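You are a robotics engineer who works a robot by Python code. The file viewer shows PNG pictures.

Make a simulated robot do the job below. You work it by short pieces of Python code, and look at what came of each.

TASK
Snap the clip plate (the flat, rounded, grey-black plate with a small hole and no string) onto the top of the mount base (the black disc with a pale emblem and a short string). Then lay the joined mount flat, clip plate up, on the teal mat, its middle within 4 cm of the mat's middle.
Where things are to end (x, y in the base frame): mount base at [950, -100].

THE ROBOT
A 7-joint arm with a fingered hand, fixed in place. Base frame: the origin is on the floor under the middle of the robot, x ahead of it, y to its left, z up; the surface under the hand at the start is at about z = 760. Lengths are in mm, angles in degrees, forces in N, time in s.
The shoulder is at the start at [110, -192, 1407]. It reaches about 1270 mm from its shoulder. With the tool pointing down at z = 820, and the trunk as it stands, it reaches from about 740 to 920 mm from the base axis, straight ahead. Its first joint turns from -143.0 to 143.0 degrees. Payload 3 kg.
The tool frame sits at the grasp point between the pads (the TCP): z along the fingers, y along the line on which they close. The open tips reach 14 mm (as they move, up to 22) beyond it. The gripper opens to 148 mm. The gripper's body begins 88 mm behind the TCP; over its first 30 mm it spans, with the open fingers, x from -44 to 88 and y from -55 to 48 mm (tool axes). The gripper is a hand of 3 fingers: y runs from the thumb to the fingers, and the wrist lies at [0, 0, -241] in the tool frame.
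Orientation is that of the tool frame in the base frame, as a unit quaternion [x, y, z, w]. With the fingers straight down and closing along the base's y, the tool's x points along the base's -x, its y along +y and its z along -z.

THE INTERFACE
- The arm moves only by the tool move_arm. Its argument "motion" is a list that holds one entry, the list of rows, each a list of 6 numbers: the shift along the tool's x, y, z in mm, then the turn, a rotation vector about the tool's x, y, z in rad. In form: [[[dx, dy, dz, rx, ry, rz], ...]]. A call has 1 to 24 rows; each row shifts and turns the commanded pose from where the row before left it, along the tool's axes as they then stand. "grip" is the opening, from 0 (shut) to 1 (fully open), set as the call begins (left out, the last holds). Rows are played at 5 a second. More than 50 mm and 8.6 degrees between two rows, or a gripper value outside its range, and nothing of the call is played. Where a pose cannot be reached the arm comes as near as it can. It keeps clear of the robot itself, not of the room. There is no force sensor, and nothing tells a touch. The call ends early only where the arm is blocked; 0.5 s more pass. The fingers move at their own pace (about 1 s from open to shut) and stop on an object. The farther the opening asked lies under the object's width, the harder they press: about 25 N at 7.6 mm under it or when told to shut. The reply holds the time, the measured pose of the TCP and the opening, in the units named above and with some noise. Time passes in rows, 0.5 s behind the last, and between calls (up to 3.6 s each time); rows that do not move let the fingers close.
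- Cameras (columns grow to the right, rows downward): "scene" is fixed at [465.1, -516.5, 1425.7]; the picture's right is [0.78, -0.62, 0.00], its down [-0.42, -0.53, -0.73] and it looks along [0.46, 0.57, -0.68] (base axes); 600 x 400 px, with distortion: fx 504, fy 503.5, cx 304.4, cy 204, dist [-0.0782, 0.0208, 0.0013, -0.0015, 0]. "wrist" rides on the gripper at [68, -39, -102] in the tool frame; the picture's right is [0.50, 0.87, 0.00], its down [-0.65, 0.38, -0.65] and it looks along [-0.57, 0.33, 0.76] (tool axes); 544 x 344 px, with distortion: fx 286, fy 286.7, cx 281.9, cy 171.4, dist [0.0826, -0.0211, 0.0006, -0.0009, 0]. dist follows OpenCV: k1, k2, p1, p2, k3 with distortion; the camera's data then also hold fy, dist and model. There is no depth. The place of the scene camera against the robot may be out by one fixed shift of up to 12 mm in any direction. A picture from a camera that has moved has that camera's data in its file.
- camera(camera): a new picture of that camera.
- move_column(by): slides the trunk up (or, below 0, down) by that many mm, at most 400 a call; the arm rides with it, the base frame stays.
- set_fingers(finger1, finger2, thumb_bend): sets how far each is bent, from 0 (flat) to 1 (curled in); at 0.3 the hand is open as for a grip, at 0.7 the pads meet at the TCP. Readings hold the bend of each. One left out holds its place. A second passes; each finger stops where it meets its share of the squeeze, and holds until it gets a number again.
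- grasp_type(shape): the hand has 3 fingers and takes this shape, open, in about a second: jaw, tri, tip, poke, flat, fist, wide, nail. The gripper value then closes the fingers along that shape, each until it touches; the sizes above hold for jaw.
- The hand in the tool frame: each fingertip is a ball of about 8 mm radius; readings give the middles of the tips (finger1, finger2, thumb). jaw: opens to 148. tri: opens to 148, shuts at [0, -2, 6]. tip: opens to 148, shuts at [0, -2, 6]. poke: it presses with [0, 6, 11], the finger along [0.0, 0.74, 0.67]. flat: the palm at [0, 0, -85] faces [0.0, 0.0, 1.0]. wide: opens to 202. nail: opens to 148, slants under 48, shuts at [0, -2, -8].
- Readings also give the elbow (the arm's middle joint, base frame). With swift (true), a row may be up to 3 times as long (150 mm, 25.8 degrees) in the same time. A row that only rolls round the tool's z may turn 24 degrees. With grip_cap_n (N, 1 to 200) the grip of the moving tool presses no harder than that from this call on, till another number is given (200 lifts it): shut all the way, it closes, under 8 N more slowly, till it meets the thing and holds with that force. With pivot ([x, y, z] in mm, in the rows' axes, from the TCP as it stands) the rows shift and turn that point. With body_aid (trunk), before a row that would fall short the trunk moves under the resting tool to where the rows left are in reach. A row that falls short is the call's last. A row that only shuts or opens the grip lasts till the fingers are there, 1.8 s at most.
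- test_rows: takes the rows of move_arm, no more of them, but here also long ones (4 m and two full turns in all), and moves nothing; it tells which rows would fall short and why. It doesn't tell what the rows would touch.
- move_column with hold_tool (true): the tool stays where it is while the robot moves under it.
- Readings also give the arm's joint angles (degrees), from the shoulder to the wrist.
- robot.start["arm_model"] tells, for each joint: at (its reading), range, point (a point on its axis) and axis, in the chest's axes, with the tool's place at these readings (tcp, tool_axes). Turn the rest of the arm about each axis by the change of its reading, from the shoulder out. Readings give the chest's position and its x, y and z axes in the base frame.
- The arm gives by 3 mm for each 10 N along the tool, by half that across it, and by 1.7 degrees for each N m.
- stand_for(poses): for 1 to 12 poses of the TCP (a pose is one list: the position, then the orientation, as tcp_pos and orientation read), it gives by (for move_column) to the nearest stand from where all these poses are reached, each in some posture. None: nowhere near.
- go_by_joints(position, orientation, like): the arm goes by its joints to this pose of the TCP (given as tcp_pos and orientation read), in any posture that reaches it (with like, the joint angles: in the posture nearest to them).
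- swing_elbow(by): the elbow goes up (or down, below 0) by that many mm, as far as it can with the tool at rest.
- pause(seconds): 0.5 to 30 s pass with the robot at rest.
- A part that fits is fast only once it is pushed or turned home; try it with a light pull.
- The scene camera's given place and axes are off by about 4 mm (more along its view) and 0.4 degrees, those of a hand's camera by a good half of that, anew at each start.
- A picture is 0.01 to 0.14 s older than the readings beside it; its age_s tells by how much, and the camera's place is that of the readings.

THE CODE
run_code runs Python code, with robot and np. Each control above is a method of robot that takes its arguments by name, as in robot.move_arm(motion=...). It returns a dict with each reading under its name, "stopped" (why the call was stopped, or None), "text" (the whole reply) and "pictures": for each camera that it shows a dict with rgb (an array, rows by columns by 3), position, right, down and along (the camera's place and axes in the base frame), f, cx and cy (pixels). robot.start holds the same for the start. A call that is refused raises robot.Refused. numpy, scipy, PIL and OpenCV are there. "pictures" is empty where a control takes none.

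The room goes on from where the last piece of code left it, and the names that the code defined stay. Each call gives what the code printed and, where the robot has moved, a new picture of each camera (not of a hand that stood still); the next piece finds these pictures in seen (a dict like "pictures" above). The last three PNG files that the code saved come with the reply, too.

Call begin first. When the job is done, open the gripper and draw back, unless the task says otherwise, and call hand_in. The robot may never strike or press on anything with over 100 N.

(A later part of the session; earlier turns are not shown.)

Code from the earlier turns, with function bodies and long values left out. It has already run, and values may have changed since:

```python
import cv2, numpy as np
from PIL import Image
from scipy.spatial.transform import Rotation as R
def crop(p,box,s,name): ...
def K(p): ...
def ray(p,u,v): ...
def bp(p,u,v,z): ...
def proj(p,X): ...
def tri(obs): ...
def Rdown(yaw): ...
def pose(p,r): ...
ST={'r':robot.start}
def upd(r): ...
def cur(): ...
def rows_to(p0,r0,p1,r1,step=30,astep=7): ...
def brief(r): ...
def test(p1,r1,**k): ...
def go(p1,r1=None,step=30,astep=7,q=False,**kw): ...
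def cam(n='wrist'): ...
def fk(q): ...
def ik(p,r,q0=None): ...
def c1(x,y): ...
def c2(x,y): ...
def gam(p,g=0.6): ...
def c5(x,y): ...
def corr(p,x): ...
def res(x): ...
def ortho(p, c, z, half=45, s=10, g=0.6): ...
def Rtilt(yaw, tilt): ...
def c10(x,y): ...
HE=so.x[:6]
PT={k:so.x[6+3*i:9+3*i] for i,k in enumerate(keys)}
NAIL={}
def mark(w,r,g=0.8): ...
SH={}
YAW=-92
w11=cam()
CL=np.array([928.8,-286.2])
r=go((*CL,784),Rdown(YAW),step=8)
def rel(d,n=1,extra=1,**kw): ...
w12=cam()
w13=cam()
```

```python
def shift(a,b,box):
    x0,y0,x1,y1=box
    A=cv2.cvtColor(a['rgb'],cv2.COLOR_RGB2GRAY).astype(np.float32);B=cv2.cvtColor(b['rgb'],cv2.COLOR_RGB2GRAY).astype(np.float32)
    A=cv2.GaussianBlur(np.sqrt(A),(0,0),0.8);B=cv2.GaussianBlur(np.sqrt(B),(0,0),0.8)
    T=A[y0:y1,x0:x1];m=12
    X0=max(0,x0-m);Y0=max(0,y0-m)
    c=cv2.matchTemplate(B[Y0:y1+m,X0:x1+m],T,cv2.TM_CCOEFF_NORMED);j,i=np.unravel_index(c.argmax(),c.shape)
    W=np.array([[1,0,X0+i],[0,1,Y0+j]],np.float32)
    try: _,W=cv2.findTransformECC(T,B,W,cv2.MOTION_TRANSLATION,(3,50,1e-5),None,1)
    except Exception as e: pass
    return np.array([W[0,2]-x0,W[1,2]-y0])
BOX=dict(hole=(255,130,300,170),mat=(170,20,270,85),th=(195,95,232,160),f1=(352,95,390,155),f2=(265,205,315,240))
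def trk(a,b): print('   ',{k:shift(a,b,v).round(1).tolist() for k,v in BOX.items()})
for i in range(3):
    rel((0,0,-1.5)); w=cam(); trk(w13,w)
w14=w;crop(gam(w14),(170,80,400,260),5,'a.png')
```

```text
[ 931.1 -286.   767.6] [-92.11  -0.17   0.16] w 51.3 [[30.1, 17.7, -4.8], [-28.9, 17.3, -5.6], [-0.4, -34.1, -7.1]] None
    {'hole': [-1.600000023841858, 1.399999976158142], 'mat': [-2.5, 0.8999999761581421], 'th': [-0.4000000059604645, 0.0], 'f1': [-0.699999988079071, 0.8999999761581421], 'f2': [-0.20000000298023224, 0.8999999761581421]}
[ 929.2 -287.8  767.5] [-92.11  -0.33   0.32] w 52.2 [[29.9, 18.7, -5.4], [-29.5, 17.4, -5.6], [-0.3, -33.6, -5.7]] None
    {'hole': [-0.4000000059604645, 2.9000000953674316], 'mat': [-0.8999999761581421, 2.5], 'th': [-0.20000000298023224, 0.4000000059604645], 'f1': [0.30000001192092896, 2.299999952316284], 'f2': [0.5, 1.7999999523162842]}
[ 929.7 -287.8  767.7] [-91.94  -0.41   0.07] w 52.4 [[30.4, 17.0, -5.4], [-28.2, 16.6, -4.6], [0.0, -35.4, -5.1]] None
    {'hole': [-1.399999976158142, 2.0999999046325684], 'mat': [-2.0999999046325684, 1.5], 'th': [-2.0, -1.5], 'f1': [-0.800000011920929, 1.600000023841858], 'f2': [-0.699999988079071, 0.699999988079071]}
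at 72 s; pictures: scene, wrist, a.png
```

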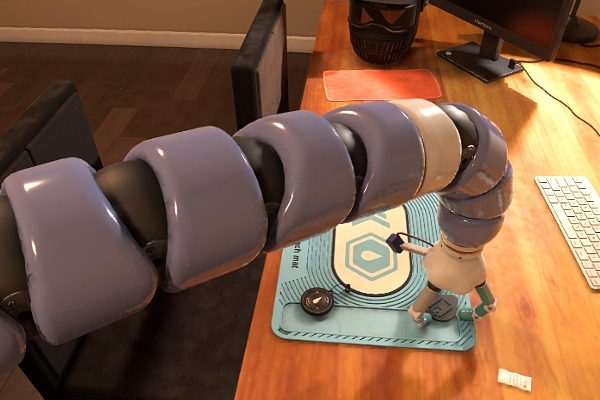

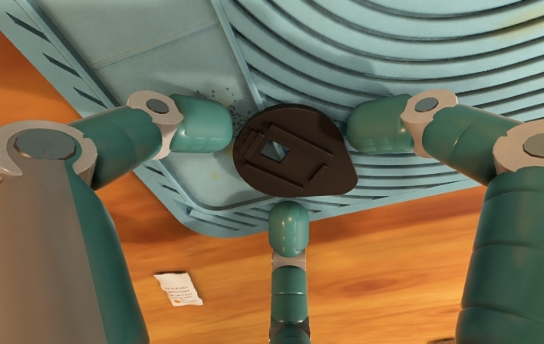

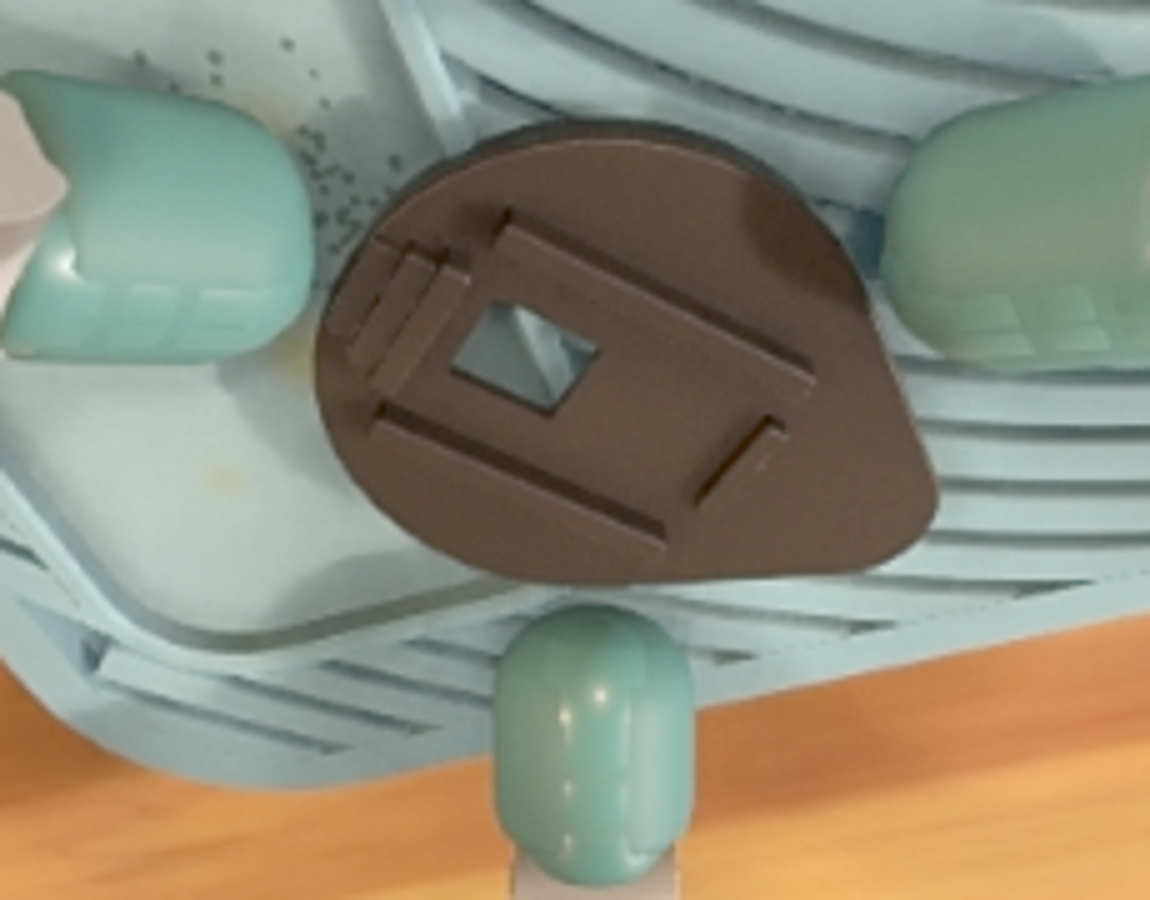

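```python
rel((0,0,0),extra=8,grip=0.0,grip_cap_n=6)
w15=cam();trk(w14,w15);crop(gam(w15),(170,80,400,260),5,'a.png')
```

```text
[ 929.4 -285.3  766.2] [-92.11  -0.17   0.16] w 45.1 [[25.6, 15.1, -8.4], [-23.8, 12.0, -8.0], [0.2, -30.7, -8.4]] None
    {'hole': [0.30000001192092896, 2.299999952316284], 'mat': [1.7000000476837158, 3.9000000953674316], 'th': [-2.5999999046325684, 4.099999904632568], 'f1': [-5.300000190734863, 3.9000000953674316], 'f2': [-0.800000011920929, -4.300000190734863]}
at 74 s; pictures: scene, wrist, a.png
```

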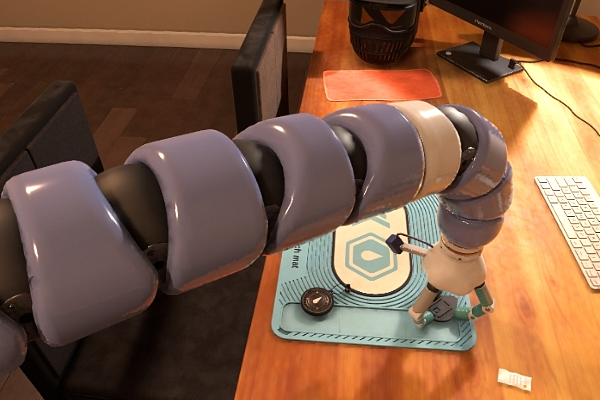

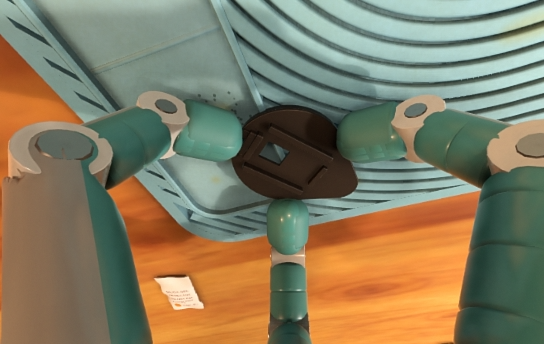

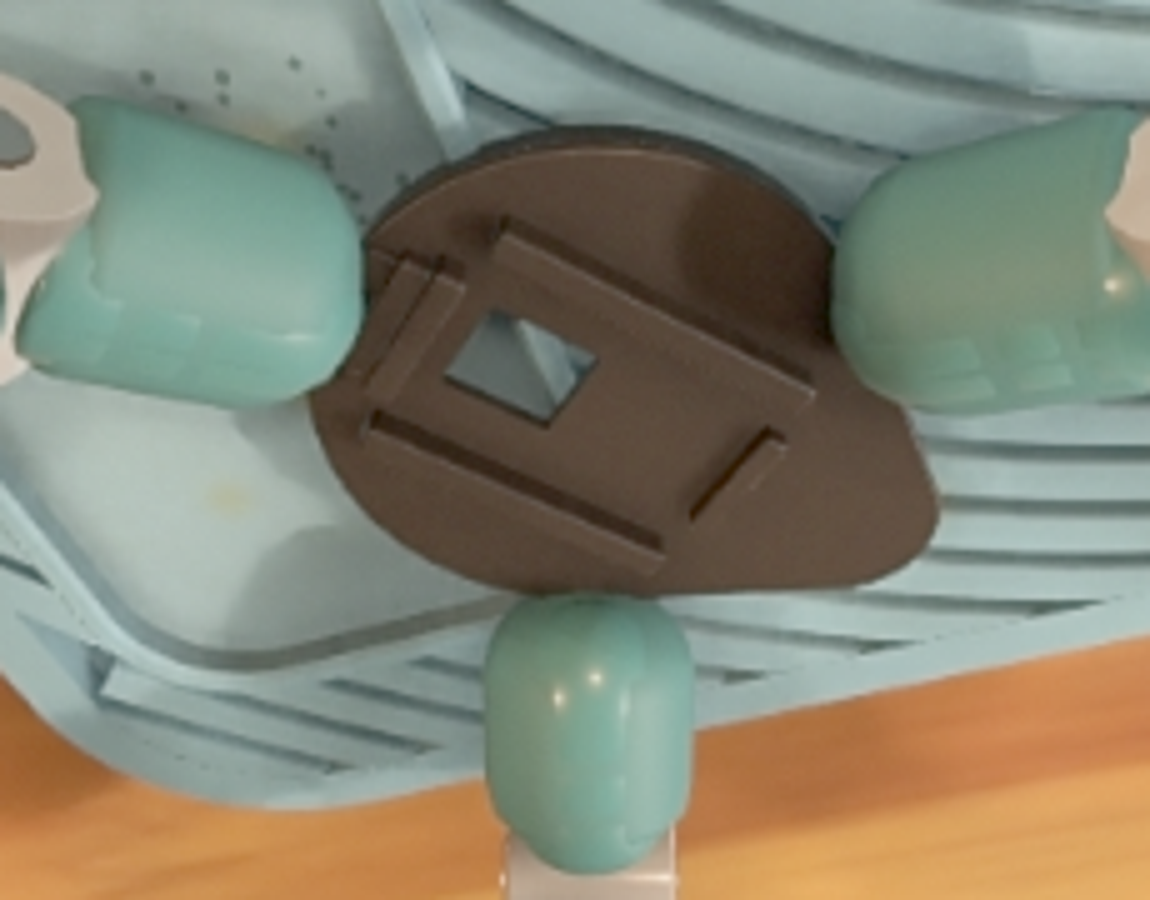

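```python
rel((0,0,14),n=5)
w16=cam();trk(w15,w16);crop(gam(w16),(170,80,400,260),5,'a.png')
```

```text
[ 928.4 -285.6  779. ] [-92.11  -0.25   0.24] w 44.7 [[25.8, 14.4, -8.2], [-23.8, 12.0, -8.0], [-0.3, -31.8, -6.6]] None
    {'hole': [-12.300000190734863, 1.2000000476837158], 'mat': [4.300000190734863, -10.800000190734863], 'th': [-3.5999999046325684, 0.800000011920929], 'f1': [0.6000000238418579, 2.5], 'f2': [1.0, -1.100000023841858]}
at 75 s; pictures: scene, wrist, a.png
```

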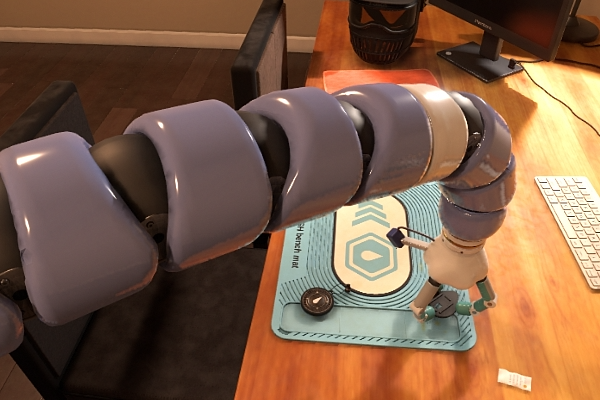

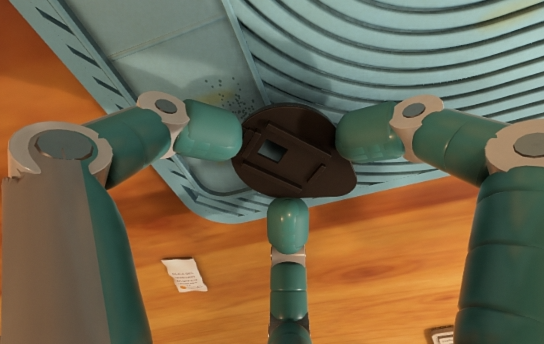

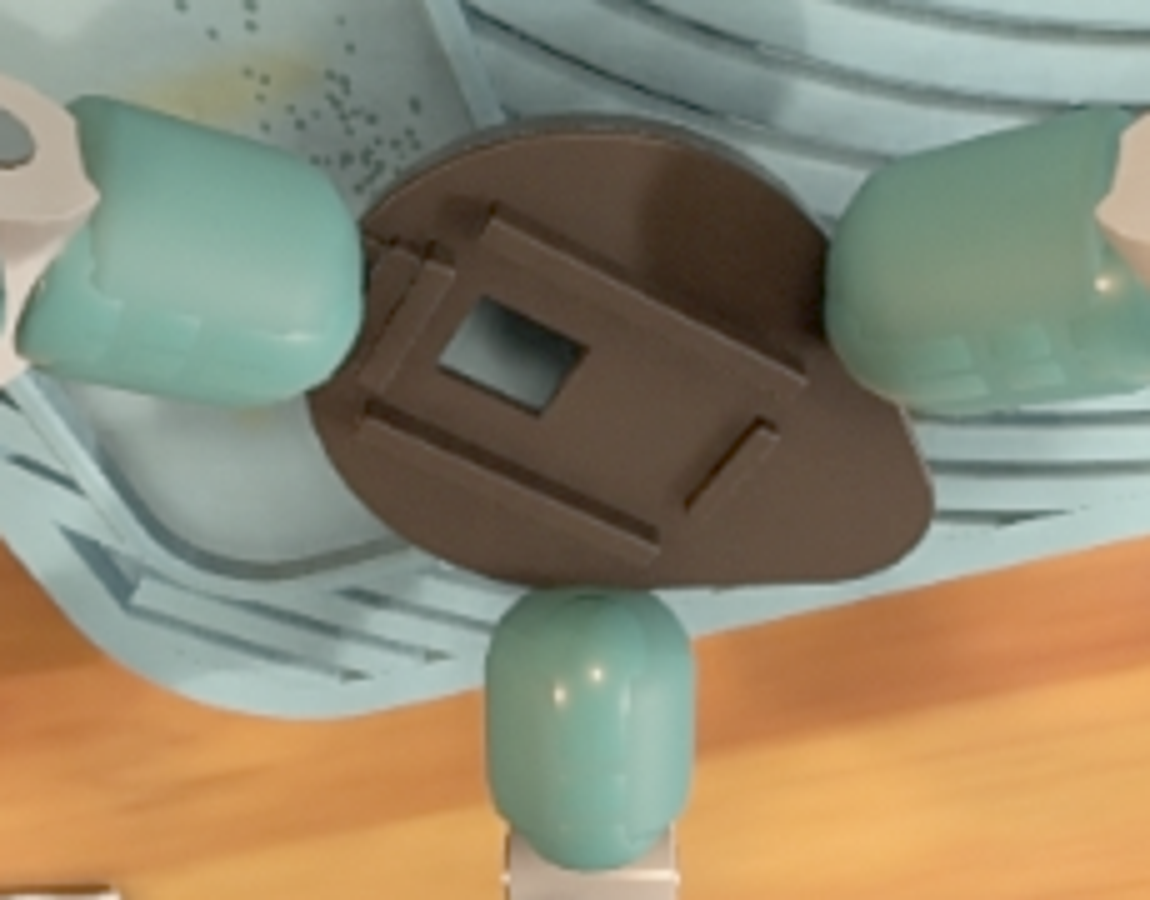

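```python
BOX=dict(rail=(285,135,330,190),nose=(320,160,352,192),th=(195,95,232,160),f1=(352,110,390,155),f2=(270,205,305,240))
rel((0,0,16),n=4)
w17=cam();trk(w16,w17)
BS=np.mean([PT[k] for k in ('s1','s2','s3','s4')],0);print(BS)
test((BS[0],BS[1],795),Rdown(-90),step=12)
print(robot.test_rows(motion=[rows_to(*cur(),(BS[0],BS[1],795),Rdown(-90),step=15)+[[0,0,5,0,0,0]]*6])['text'])
crop(gam(w17),(170,80,400,260),5,'a.png')
```

```text
[ 929.3 -286.4  795.2] [-92.11  -0.17   0.16] w 45.4 [[24.4, 14.1, -9.4], [-23.7, 13.0, -8.7], [-0.3, -31.8, -6.6]] None
    {'rail': [-1.0, -0.5], 'nose': [-1.2999999523162842, 0.0], 'th': [-1.0, -1.2000000476837158], 'f1': [0.6000000238418579, 0.8999999761581421], 'f2': [0.5, 0.5]}
[ 783.67 -154.42  772.19]
every row is in reach
fingertips at the last pose, as now bent (base frame): [[797.0, -130.0, 803.0], [796.0, -179.0, 803.0], [752.0, -155.0, 801.0]]
every row is in reach
fingertips at the last pose, as now bent (base frame): [[797.0, -130.0, 773.0], [796.0, -179.0, 773.0], [752.0, -155.0, 771.0]]
at 77 s; pictures: scene, wrist, a.png
```

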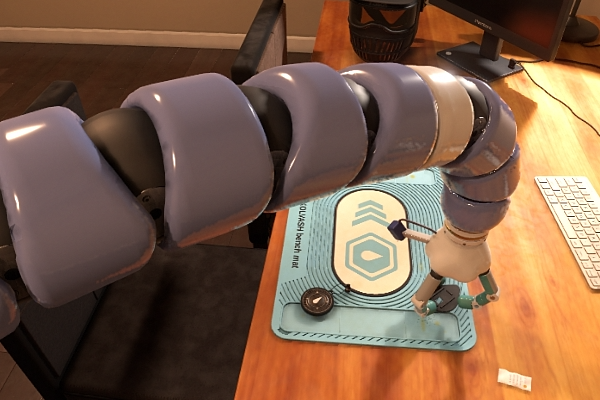

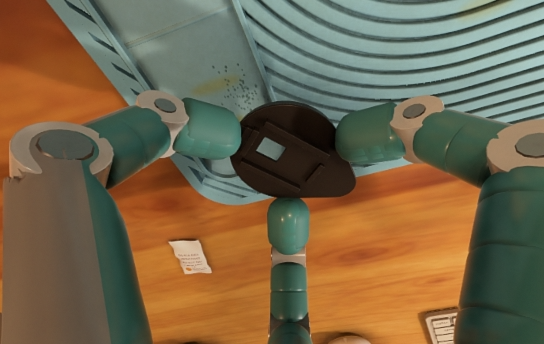

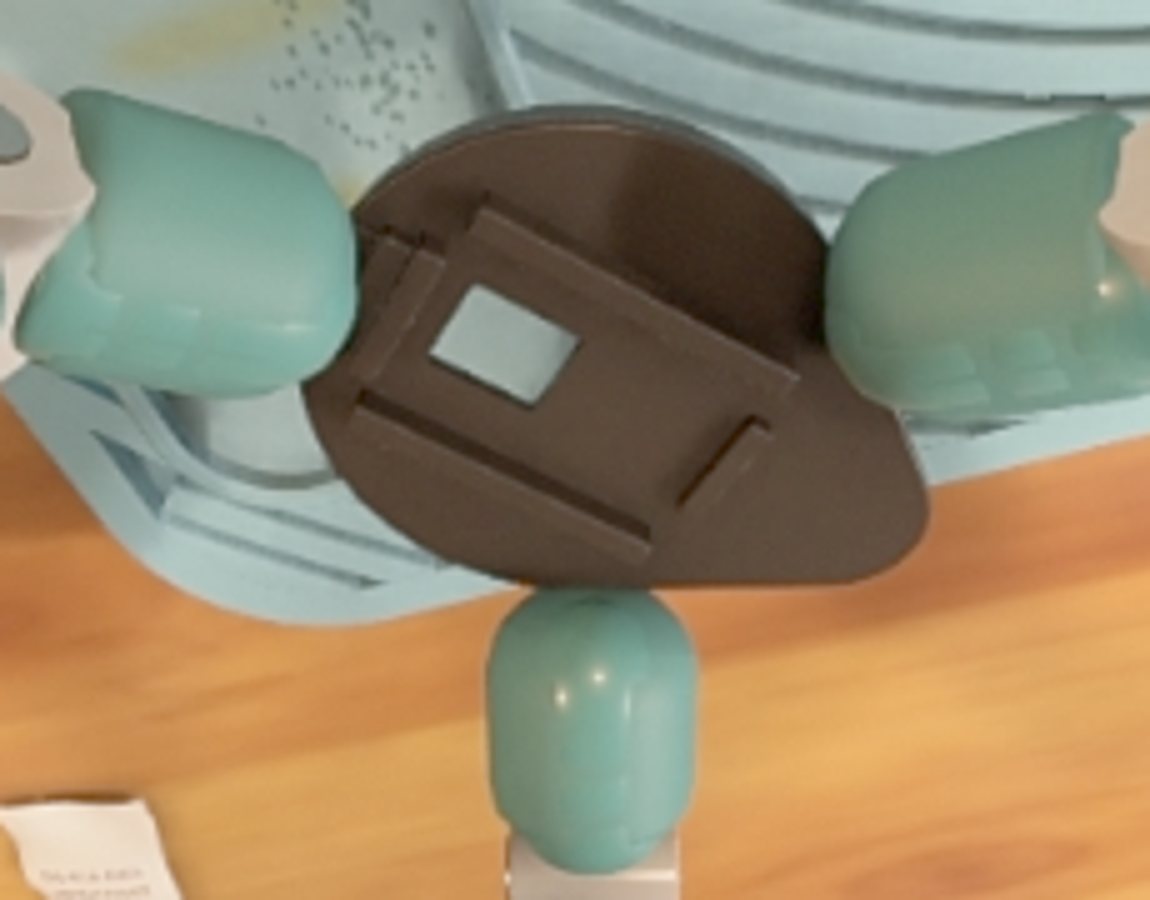

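```python
r=go((BS[0],BS[1],797),Rdown(-90),step=20);print(r['fingertips'])
w18=cam();r18=r;trk(w17,w18)
crop(gam(w18),(170,60,400,240),5,'a.png')
```

```text
t 83.1 p [ 782.7 -155.   797.1] ypr [-90.16   0.24  -0.08] w 15.8 stop None J [-40.0, 12.7, 34.8, 17.0, 56.5, -39.4, 16.8] chestz 1305.2
[[11.9, 7.1, -8.3], [-13.1, 6.6, -7.7], [0.2, -16.9, -7.7]]
    {'rail': [-28.899999618530273, 15.399999618530273], 'nose': [-0.5, -24.799999237060547], 'th': [27.299999237060547, 11.5], 'f1': [-23.600000381469727, -1.0], 'f2': [2.5, -20.899999618530273]}
at 83 s; pictures: scene, wrist, a.png
```

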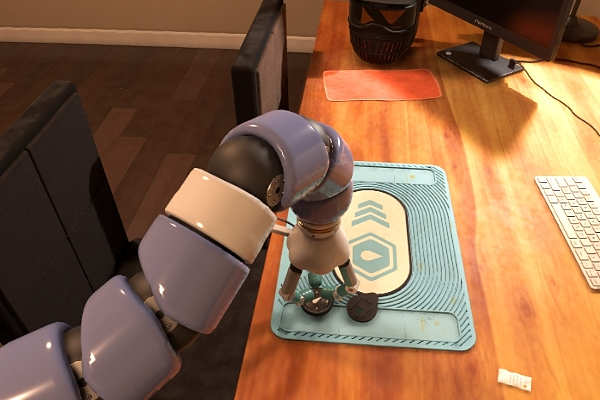

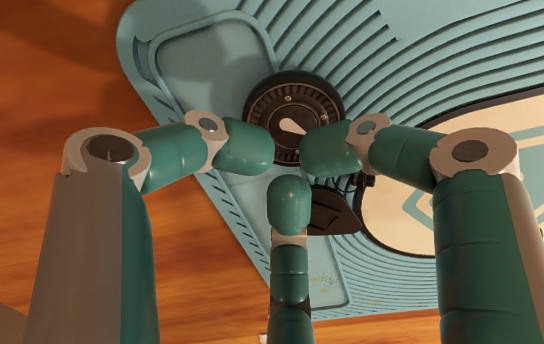

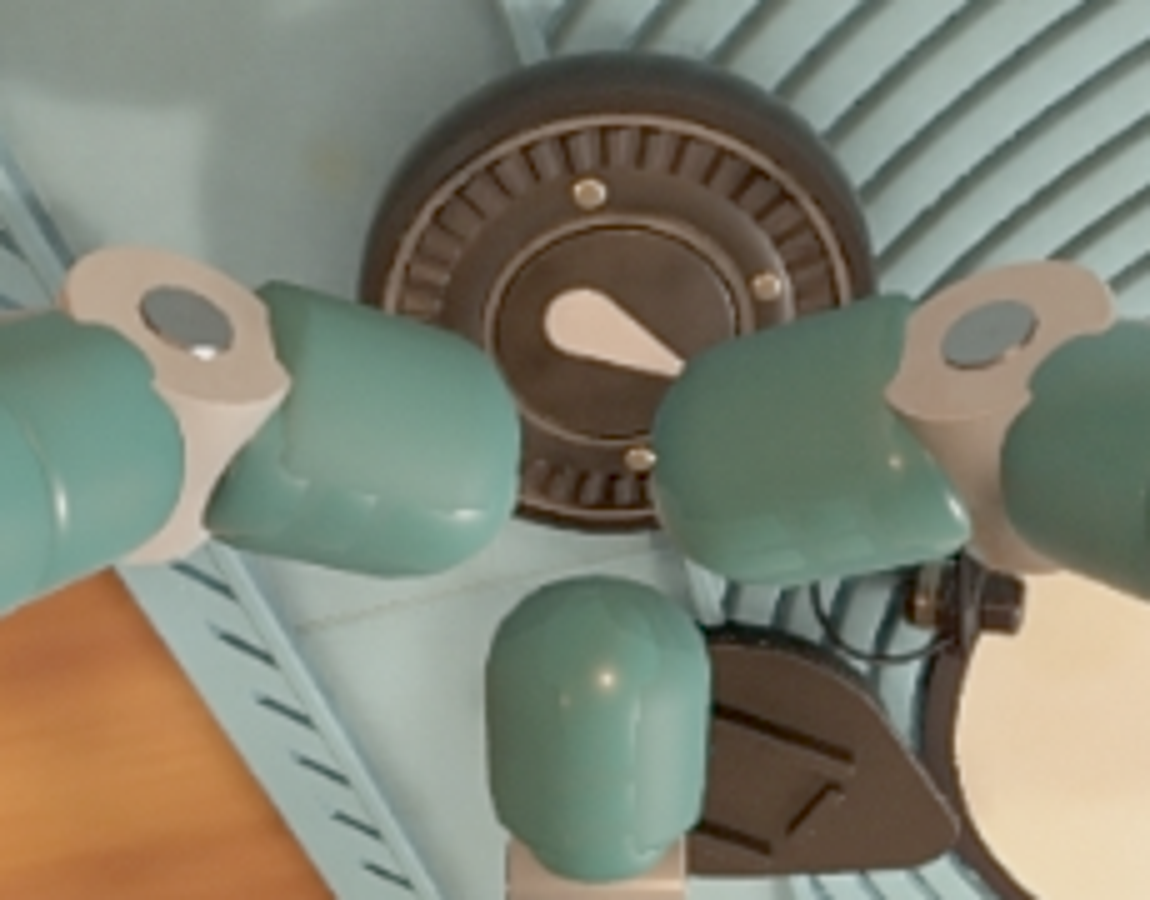

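```python
print(ST['r']['elbow'])
r=upd(robot.move_column(by=40));brief(r)
r=upd(robot.move_column(by=30,hold_tool=True));brief(r)
test((815,-205,815),Rdown(-90))
r=go((815,-205,815),Rdown(-90),grip=0.6,grip_cap_n=200);print(r['elbow'])
r=upd(robot.pause(seconds=1))
w19=cam()
Image.fromarray(ortho(corr(w19,HE),(810,-190),769.2,70,7)).save('a.png')
```

```text
[533.8, -228.1, 1049.3]
t 84.5 p [ 782.5 -156.6  835.7] ypr [-89.84   0.41   0.08] w 0.0 stop None J [-40.8, 12.7, 35.3, 16.7, 57.0, -39.3, 16.0] chestz 1341.7
t 85.6 p [ 781.9 -156.   836.8] ypr [-90.     0.49  -0.16] w 0.0 stop None J [-40.9, 12.1, 34.1, 16.3, 55.1, -38.2, 15.3] chestz 1375.9
every row is in reach
fingertips at the last pose, as now bent (base frame): [[819.0, -199.0, 822.0], [819.0, -211.0, 822.0], [808.0, -205.0, 823.0]]
t 86.9 p [ 816.1 -204.8  813.7] ypr [-89.76  -0.24   0.08] w 87.8 stop None J [-38.5, 14.4, 31.3, 13.2, 43.6, -36.6, 3.5] chestz 1372.5
[552.1, -221.9, 1091.2]
at 88 s; pictures: scene, wrist, a.png
```

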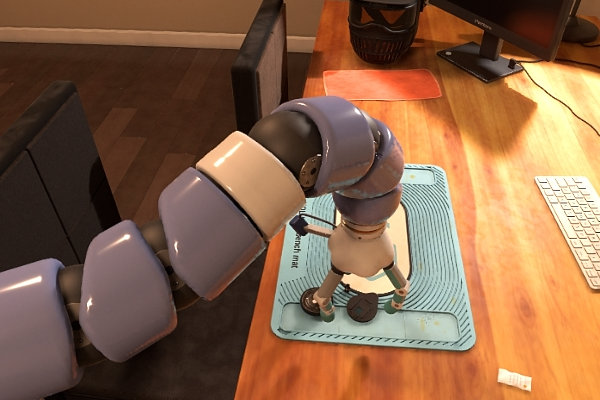

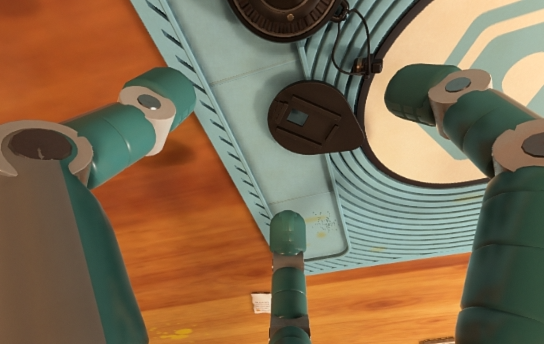

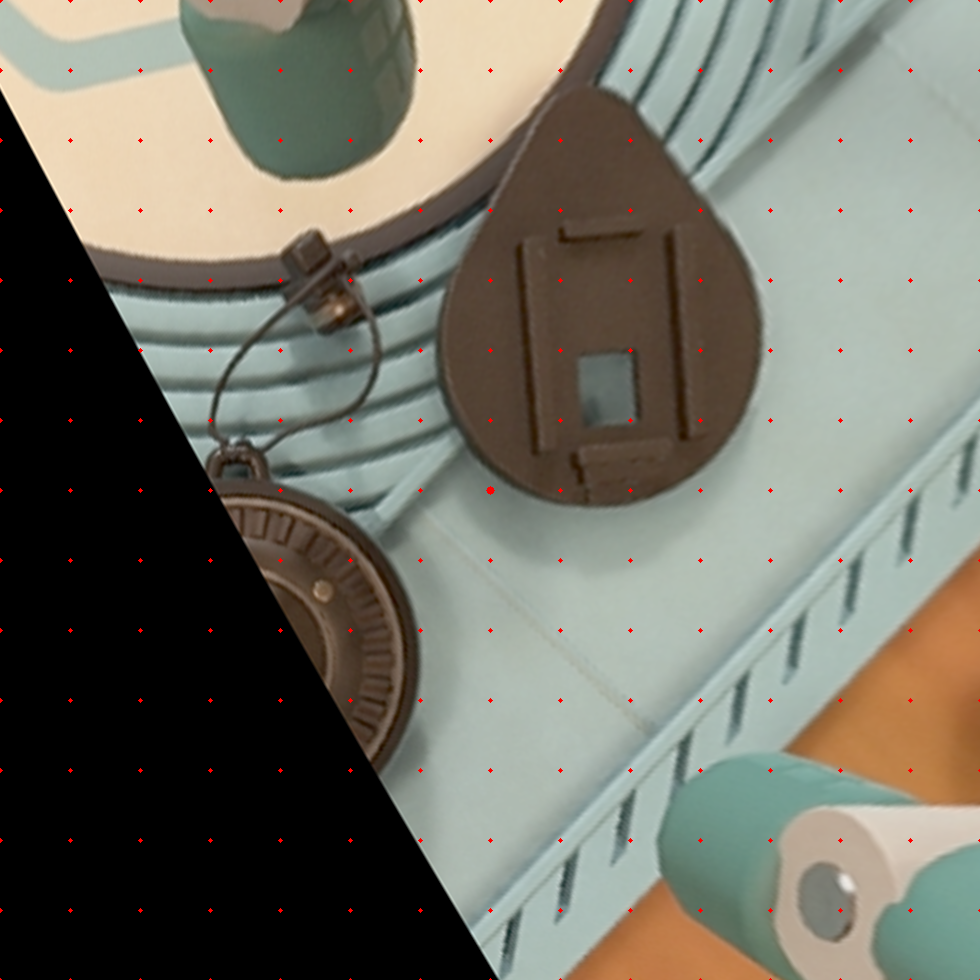

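```python
CL=np.array([830.7,-206.0]);YAW=-101
r=go((*CL,790),Rdown(YAW),step=10,grip=0.345)
r=upd(robot.pause(seconds=1));brief(r);print(r['fingertips'])
r=go((*CL,778),Rdown(YAW),step=5)
def overlay(w,r,c,z,half=45,s=10):
    p=corr(w,HE); im=ortho(p,c,z,half,s)
    r0=R.from_quat(r['orientation']);p0=np.array(r['tcp_pos'])
    def px(X): return (int((c[1]+half-X[1])*s),int((c[0]+half-X[0])*s))
    for t in r['fingertips']:
        X=p0+r0.apply(t);cv2.circle(im,px(X),8*s,(255,255,0),1);cv2.circle(im,px(X),2,(255,255,0),-1)
    cv2.drawMarker(im,px(p0),(0,255,255),cv2.MARKER_CROSS,20,1)
    cv2.circle(im,px(p0),int(23.5*s),(0,255,255),1)
    return im
w=cam();w20=w
Image.fromarray(overlay(w,r,CL,769.2)).save('a.png')
```

```text
t 89.3 p [ 829.4 -206.   791.2] ypr [-100.87    0.16    0.02] w 47.1 stop None J [-40.7, 16.2, 30.0, 10.1, 36.0, -34.6, 9.0] chestz 1372.5
t 90.3 p [ 829.3 -206.   791. ] ypr [-100.87    0.16    0.02] w 50.5 stop None J [-40.8, 16.2, 30.0, 10.1, 36.1, -34.6, 9.0] chestz 1372.5
[[29.3, 16.4, -5.9], [-29.3, 17.1, -6.5], [-0.6, -34.1, -5.9]]
t 91.4 p [ 832.2 -207.   777.7] ypr [-101.36   -0.22   -0.27] w 50.5 stop None J [-40.5, 16.3, 29.3, 9.7, 34.8, -33.8, 9.0] chestz 1372.5
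at 91 s; pictures: scene, wrist, a.png
```

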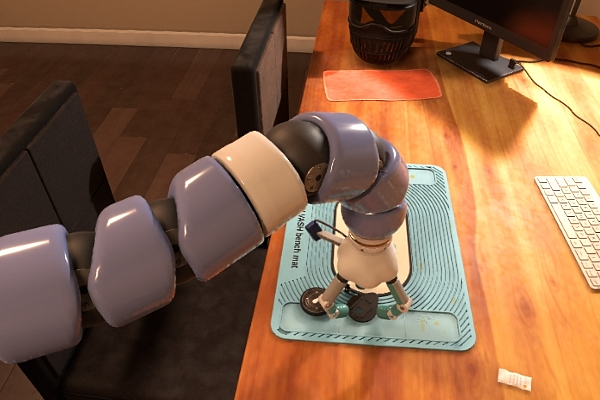

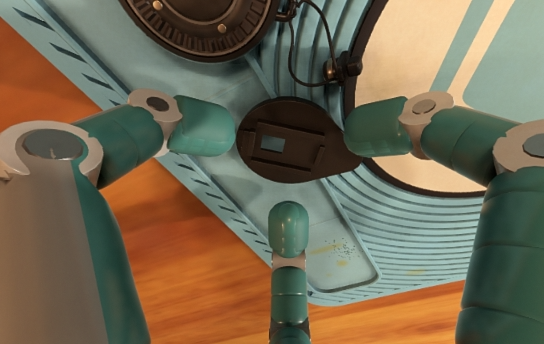

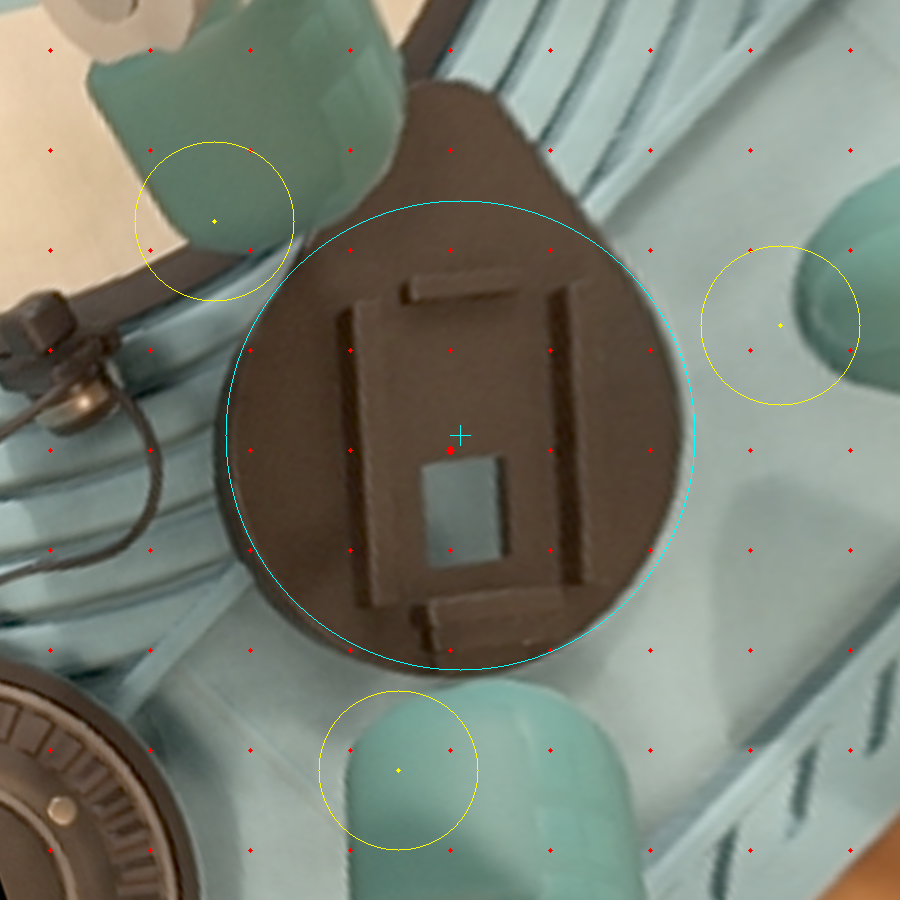

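```python
r=go((*CL,805),Rdown(YAW),step=10,grip=1.0)
test((828,-212,805),Rdown(-10))
r=go((828,-212,805),Rdown(-10));r=upd(robot.pause(seconds=0.5));w21=cam()
r=go((828,-203,805),Rdown(-100));r=upd(robot.pause(seconds=0.5));w22=cam()
test((835,-200,805),Rdown(-190))
r=go((835,-200,805),Rdown(-190));r=upd(robot.pause(seconds=0.5));w23=cam()
Image.fromarray(np.hstack([ortho(corr(w,HE),CL,769.2,45,7,0.55) for w in (w21,w22,w23)])).save('a.png')
```

```text
t 92.4 p [ 830.3 -204.1  806.6] ypr [-101.12    0.07    0.09] w 147.1 stop None J [-40.7, 16.3, 30.5, 10.6, 36.8, -35.3, 9.6] chestz 1372.5
every row is in reach
fingertips at the last pose, as now bent (base frame): [[765.0, -161.0, 798.0], [905.0, -185.0, 798.0], [814.0, -294.0, 798.0]]
t 96.6 p [ 828.5 -214.   803.3] ypr [-9.98  0.23  0.02] w 147.8 stop None J [-36.7, 15.8, 29.1, 12.0, 37.3, -36.0, -80.0] chestz 1370.8
t 100.1 p [ 826.6 -202.7  805. ] ypr [-99.66  -0.01   0.16] w 147.8 stop None J [-42.7, 15.9, 31.8, 10.5, 38.7, -35.2, 8.8] chestz 1369.6
every row is in reach
fingertips at the last pose, as now bent (base frame): [[898.0, -252.0, 800.0], [758.0, -227.0, 799.0], [850.0, -119.0, 799.0]]
t 103.7 p [ 835.2 -200.5  805.7] ypr [169.79  -0.45  -0.15] w 147.8 stop None J [-52.2, 23.7, 34.0, 0.9, 17.6, -28.6, 84.2] chestz 1376.3
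at 104 s; pictures: scene, wrist, a.png
```

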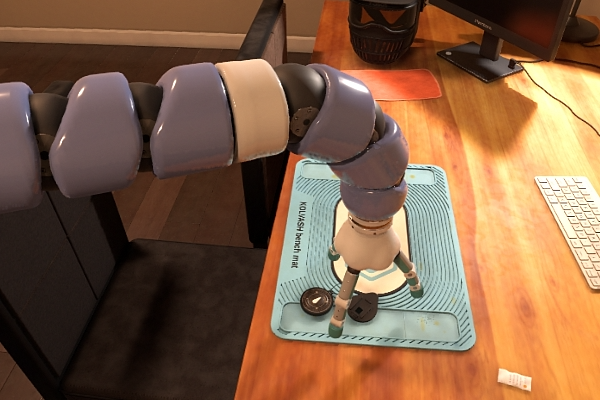

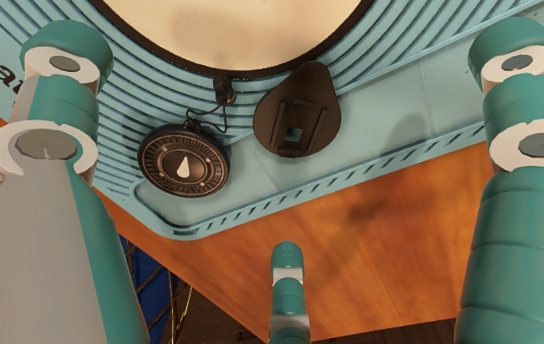

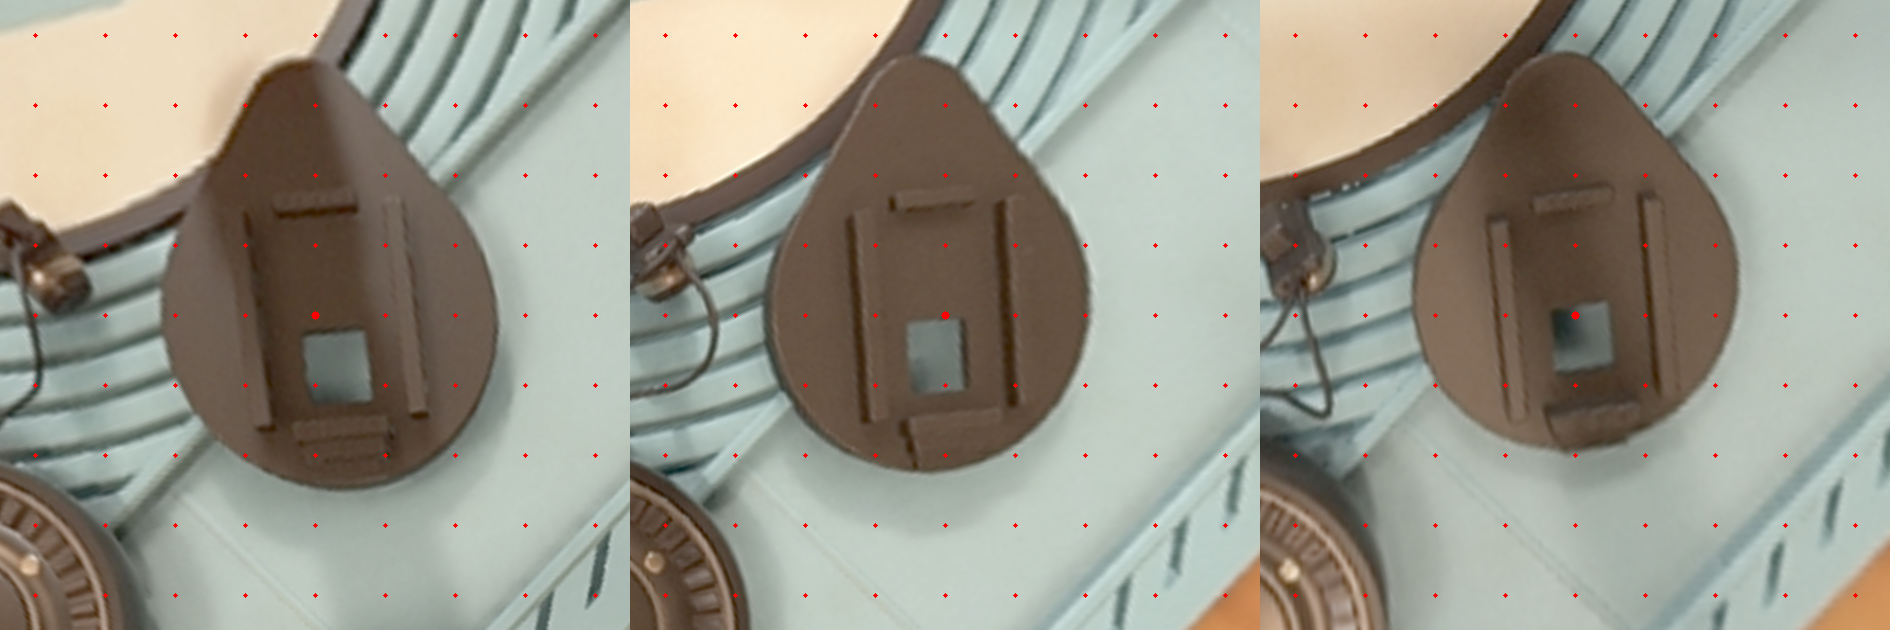

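```python
print(ST['r']['elbow'])
r=go((832,-204,810),Rdown(-101));print(r['elbow'])
def o2uv(w,px,py,c=CL,z=769.2,half=45,s=7):
    return proj(corr(w,HE),[c[0]+half-py/s,c[1]+half-px/s,z])[0]
def t3(pp): 
    return tri([(corr(w,HE),*o2uv(w,x-630*i,y)) for i,(w,(x,y)) in enumerate(zip((w21,w22,w23),pp))])
for k,pp in dict(hFL=[(302,334),(906,321),(1550,309)],hFR=[(366,328),(966,317),(1608,300)],hRR=[(372,400),(970,391),(1615,368)],hRL=[(308,405),(909,396),(1555,375)],nose=[(305,57),(921,55),(1564,53)],stud=[(29,565),(654,561),(1291,573)]).items(): 
    X,e=t3(pp);print(k,X,np.ravel(e))
# level of mat patches by photo-consistency
def samp(w,X):
    uv=proj(corr(w,HE),X.reshape(-1,3)).astype(np.float32).reshape(*X.shape[:2],2)
    g=np.log(cv2.cvtColor(w['rgb'],cv2.COLOR_RGB2GRAY).astype(np.float32)+10)
    return cv2.remap(g,uv[...,0],uv[...,1],cv2.INTER_LINEAR)
ims=[]
for z in (762,764,766):
    ims.append(np.hstack([ortho(corr(w,HE),(835,-195),z,50,4,0.8) for w in (w21,w22,w23)]))
Image.fromarray(np.vstack(ims)).save('a.png')
```

```text
[587.2, -129.9, 1171.7]
t 107.3 p [ 832.1 -203.   808.8] ypr [-100.87    0.16    0.02] w 147.8 stop None J [-37.7, 16.2, 28.8, 11.5, 35.7, -35.7, 10.8] chestz 1376.7
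[566.0, -200.8, 1100.6]
hFL [ 830.14 -202.86  765.72] [ 0.2  0.5 -1.3  0.6 -0.3 -1. ]
hFR [ 831.08 -211.9   765.11] [ 0.8  0.2 -0.8  0.5  0.3 -0.8]
hRR [ 820.56 -212.88  764.56] [ 0.5 -0.2 -0.3  0.7 -0.1 -0.6]
hRL [ 819.73 -203.7   764.95] [ 0.2 -0.1 -0.4  0.9 -0.5 -0.6]
nose [ 868.28 -204.06  768.16] [ 0.4 -0.1 -1.   1.2 -0.8 -1.4]
stud [ 795.   -165.04  769.64] [ 0.5  0.5 -1.8  1.3 -0.5 -1.2]
at 107 s; pictures: scene, wrist, a.png
```

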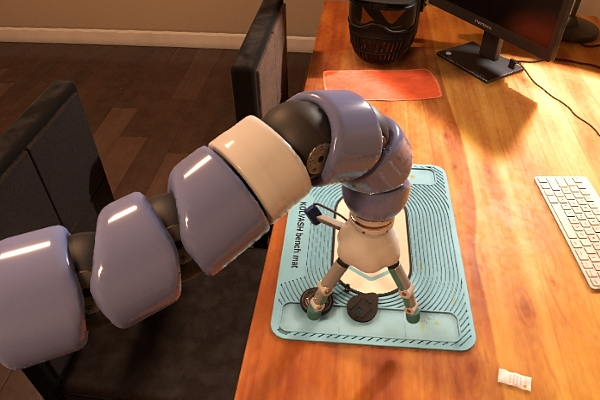

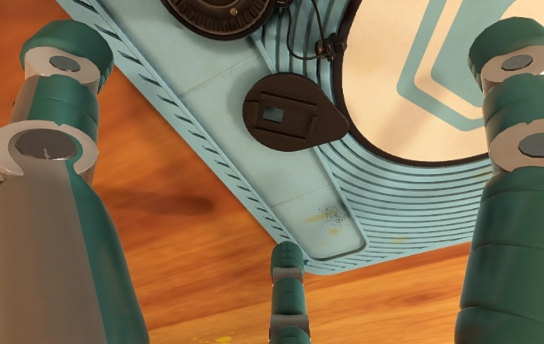

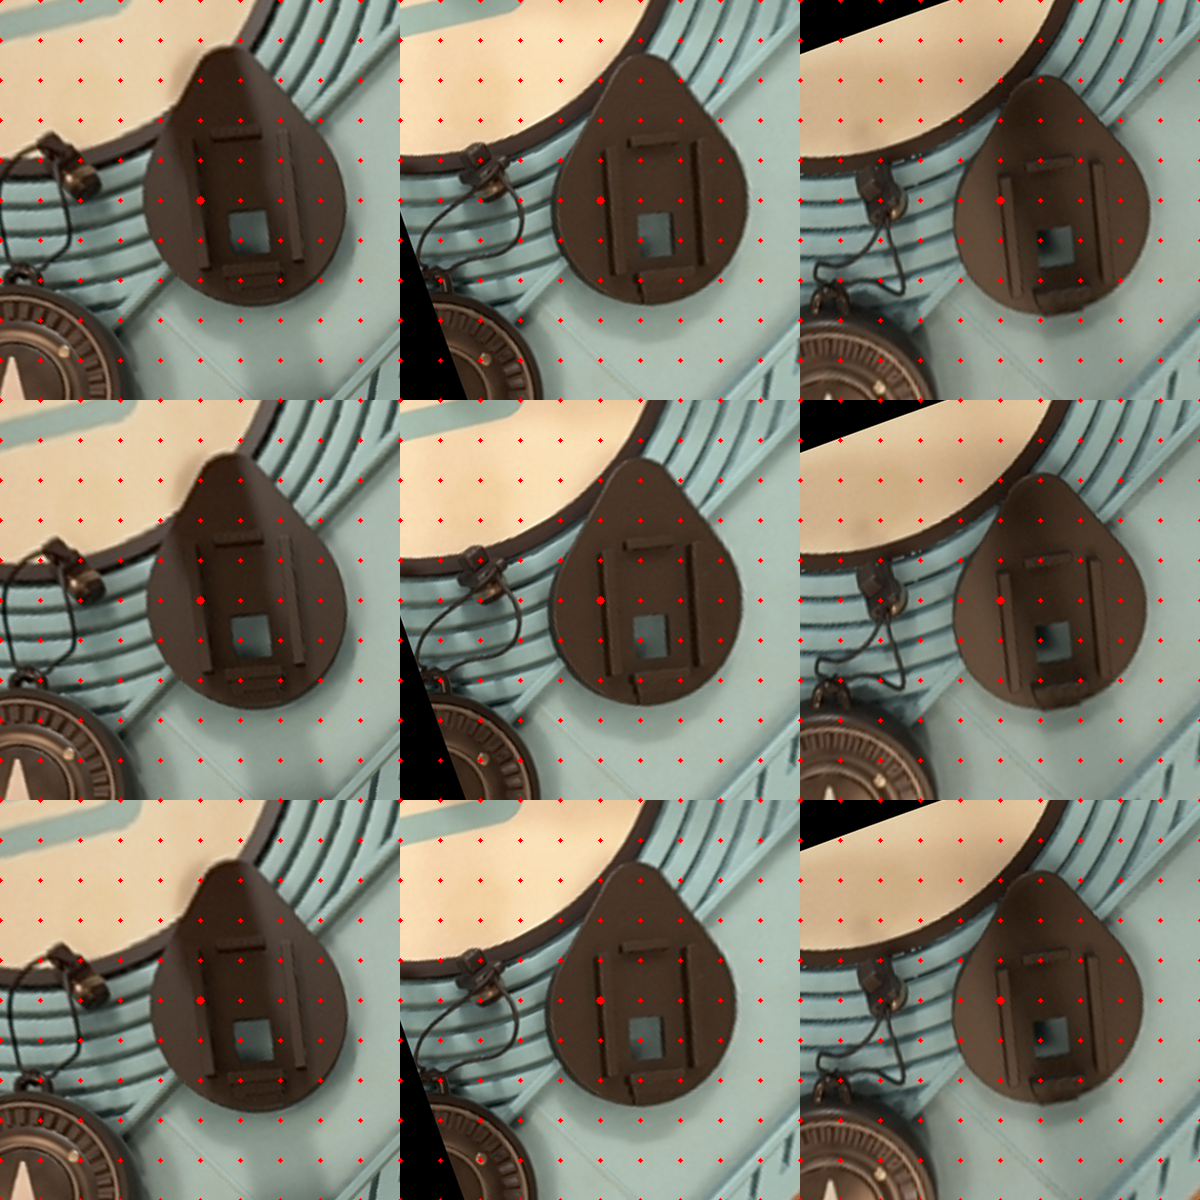

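```python
def Rlean(yaw,deg,az=45):
    a=np.radians(az); ax=np.array([np.sin(a),-np.cos(a),0])  # raises the side at azimuth az
    return R.from_rotvec(ax*np.radians(deg))*Rdown(yaw)
RG=Rlean(-100,4);print(RG.apply([[30,17,-6],[-30,17,-6],[0,-34,-6]]))
CL=np.array([832.0,-207.0])
r=go((*CL,790),RG,step=10,grip=0.355)
r=upd(robot.pause(seconds=1));brief(r);print(r['fingertips'])
r=go((*CL,775),RG,step=5)
r=upd(robot.pause(seconds=0.5));brief(r)
def toolview(w,r,zt,half=45,s=10,g=0.55,circ=23.5):
    # view on the plane tool-z=zt, up = tool +y, right = tool +x mirrored as seen from the hand
    p=corr(w,HE);r0=R.from_quat(r['orientation']);p0=np.array(r['tcp_pos'])
    # camera in the tool frame from the nominal mount (free of reading noise)
    Mt=np.array([[0.50,0.866,0],[-0.655,0.378,-0.654],[-0.567,0.327,0.756]])
    q=dict(w);q['position']=np.array(CAMT[0]);q['right'],q['down'],q['along']=CAMT[1];q=corr(q,HE)
    F=np.array([[0,1,0],[1,0,0],[0,0,-1.]])  # x'=tool y, y'=tool x, z'=-tool z
    for k in ('position','right','down','along'): q[k]=F@q[k]
    im=ortho(q,(0,0),-zt,half,s,g)
    def px(t): return (int((half-t[0])*s),int((half-t[1])*s))
    for t in r['fingertips']: cv2.circle(im,px(t),8*s,(255,255,0),1)
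    cv2.circle(im,px((0,0)),int(circ*s),(0,255,255),1)
    return im
L=[]
for rr,ww in list(NAIL.values())+list(SH.values()):
    r0=R.from_quat(rr['orientation']).inv();L.append(np.r_[r0.apply(ww['position']-rr['tcp_pos']),r0.apply(ww['right']),r0.apply(ww['down']),r0.apply(ww['along'])])
L=np.mean(L,0);CAMT=(L[:3],L[3:].reshape(3,3));print(CAMT)
w=cam();w24=w
Image.fromarray(toolview(w,r,r['tcp_pos'][2]-768.0)).save('a.png')
```

```text
[[ 21.6   26.24   8.38]
 [ 11.26 -32.77   4.95]
 [-33.75   5.64   4.63]]
t 108.3 p [ 832.6 -208.4  791.8] ypr [-99.84  -2.6    2.79] w 102.7 stop None J [-36.3, 14.7, 29.3, 12.1, 42.3, -34.4, 11.0] chestz 1376.7
t 109.3 p [ 832.6 -208.8  791.6] ypr [-100.01   -2.52    2.71] w 49.3 stop None J [-36.3, 14.7, 29.3, 12.1, 42.3, -34.4, 11.0] chestz 1376.7
[[26.7, 15.5, -7.0], [-24.8, 15.0, -7.6], [-0.1, -34.4, -0.4]]
t 110.7 p [ 832.  -205.9  773.1] ypr [-99.82  -2.88   3.17] w 52.0 stop None J [-36.0, 14.5, 28.6, 11.8, 42.1, -33.6, 10.6] chestz 1376.7
t 111.2 p [ 831.8 -205.9  773. ] ypr [-99.82  -2.88   3.17] w 52.0 stop None J [-36.0, 14.5, 28.6, 11.8, 42.1, -33.6, 10.6] chestz 1376.7
(array([  67.21,  -38.8 , -103.59]), array([[ 0.5 ,  0.87, -0.  ],
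       [-0.66,  0.38, -0.66],
       [-0.57,  0.33,  0.76]]))
at 111 s; pictures: scene, wrist, a.png
```

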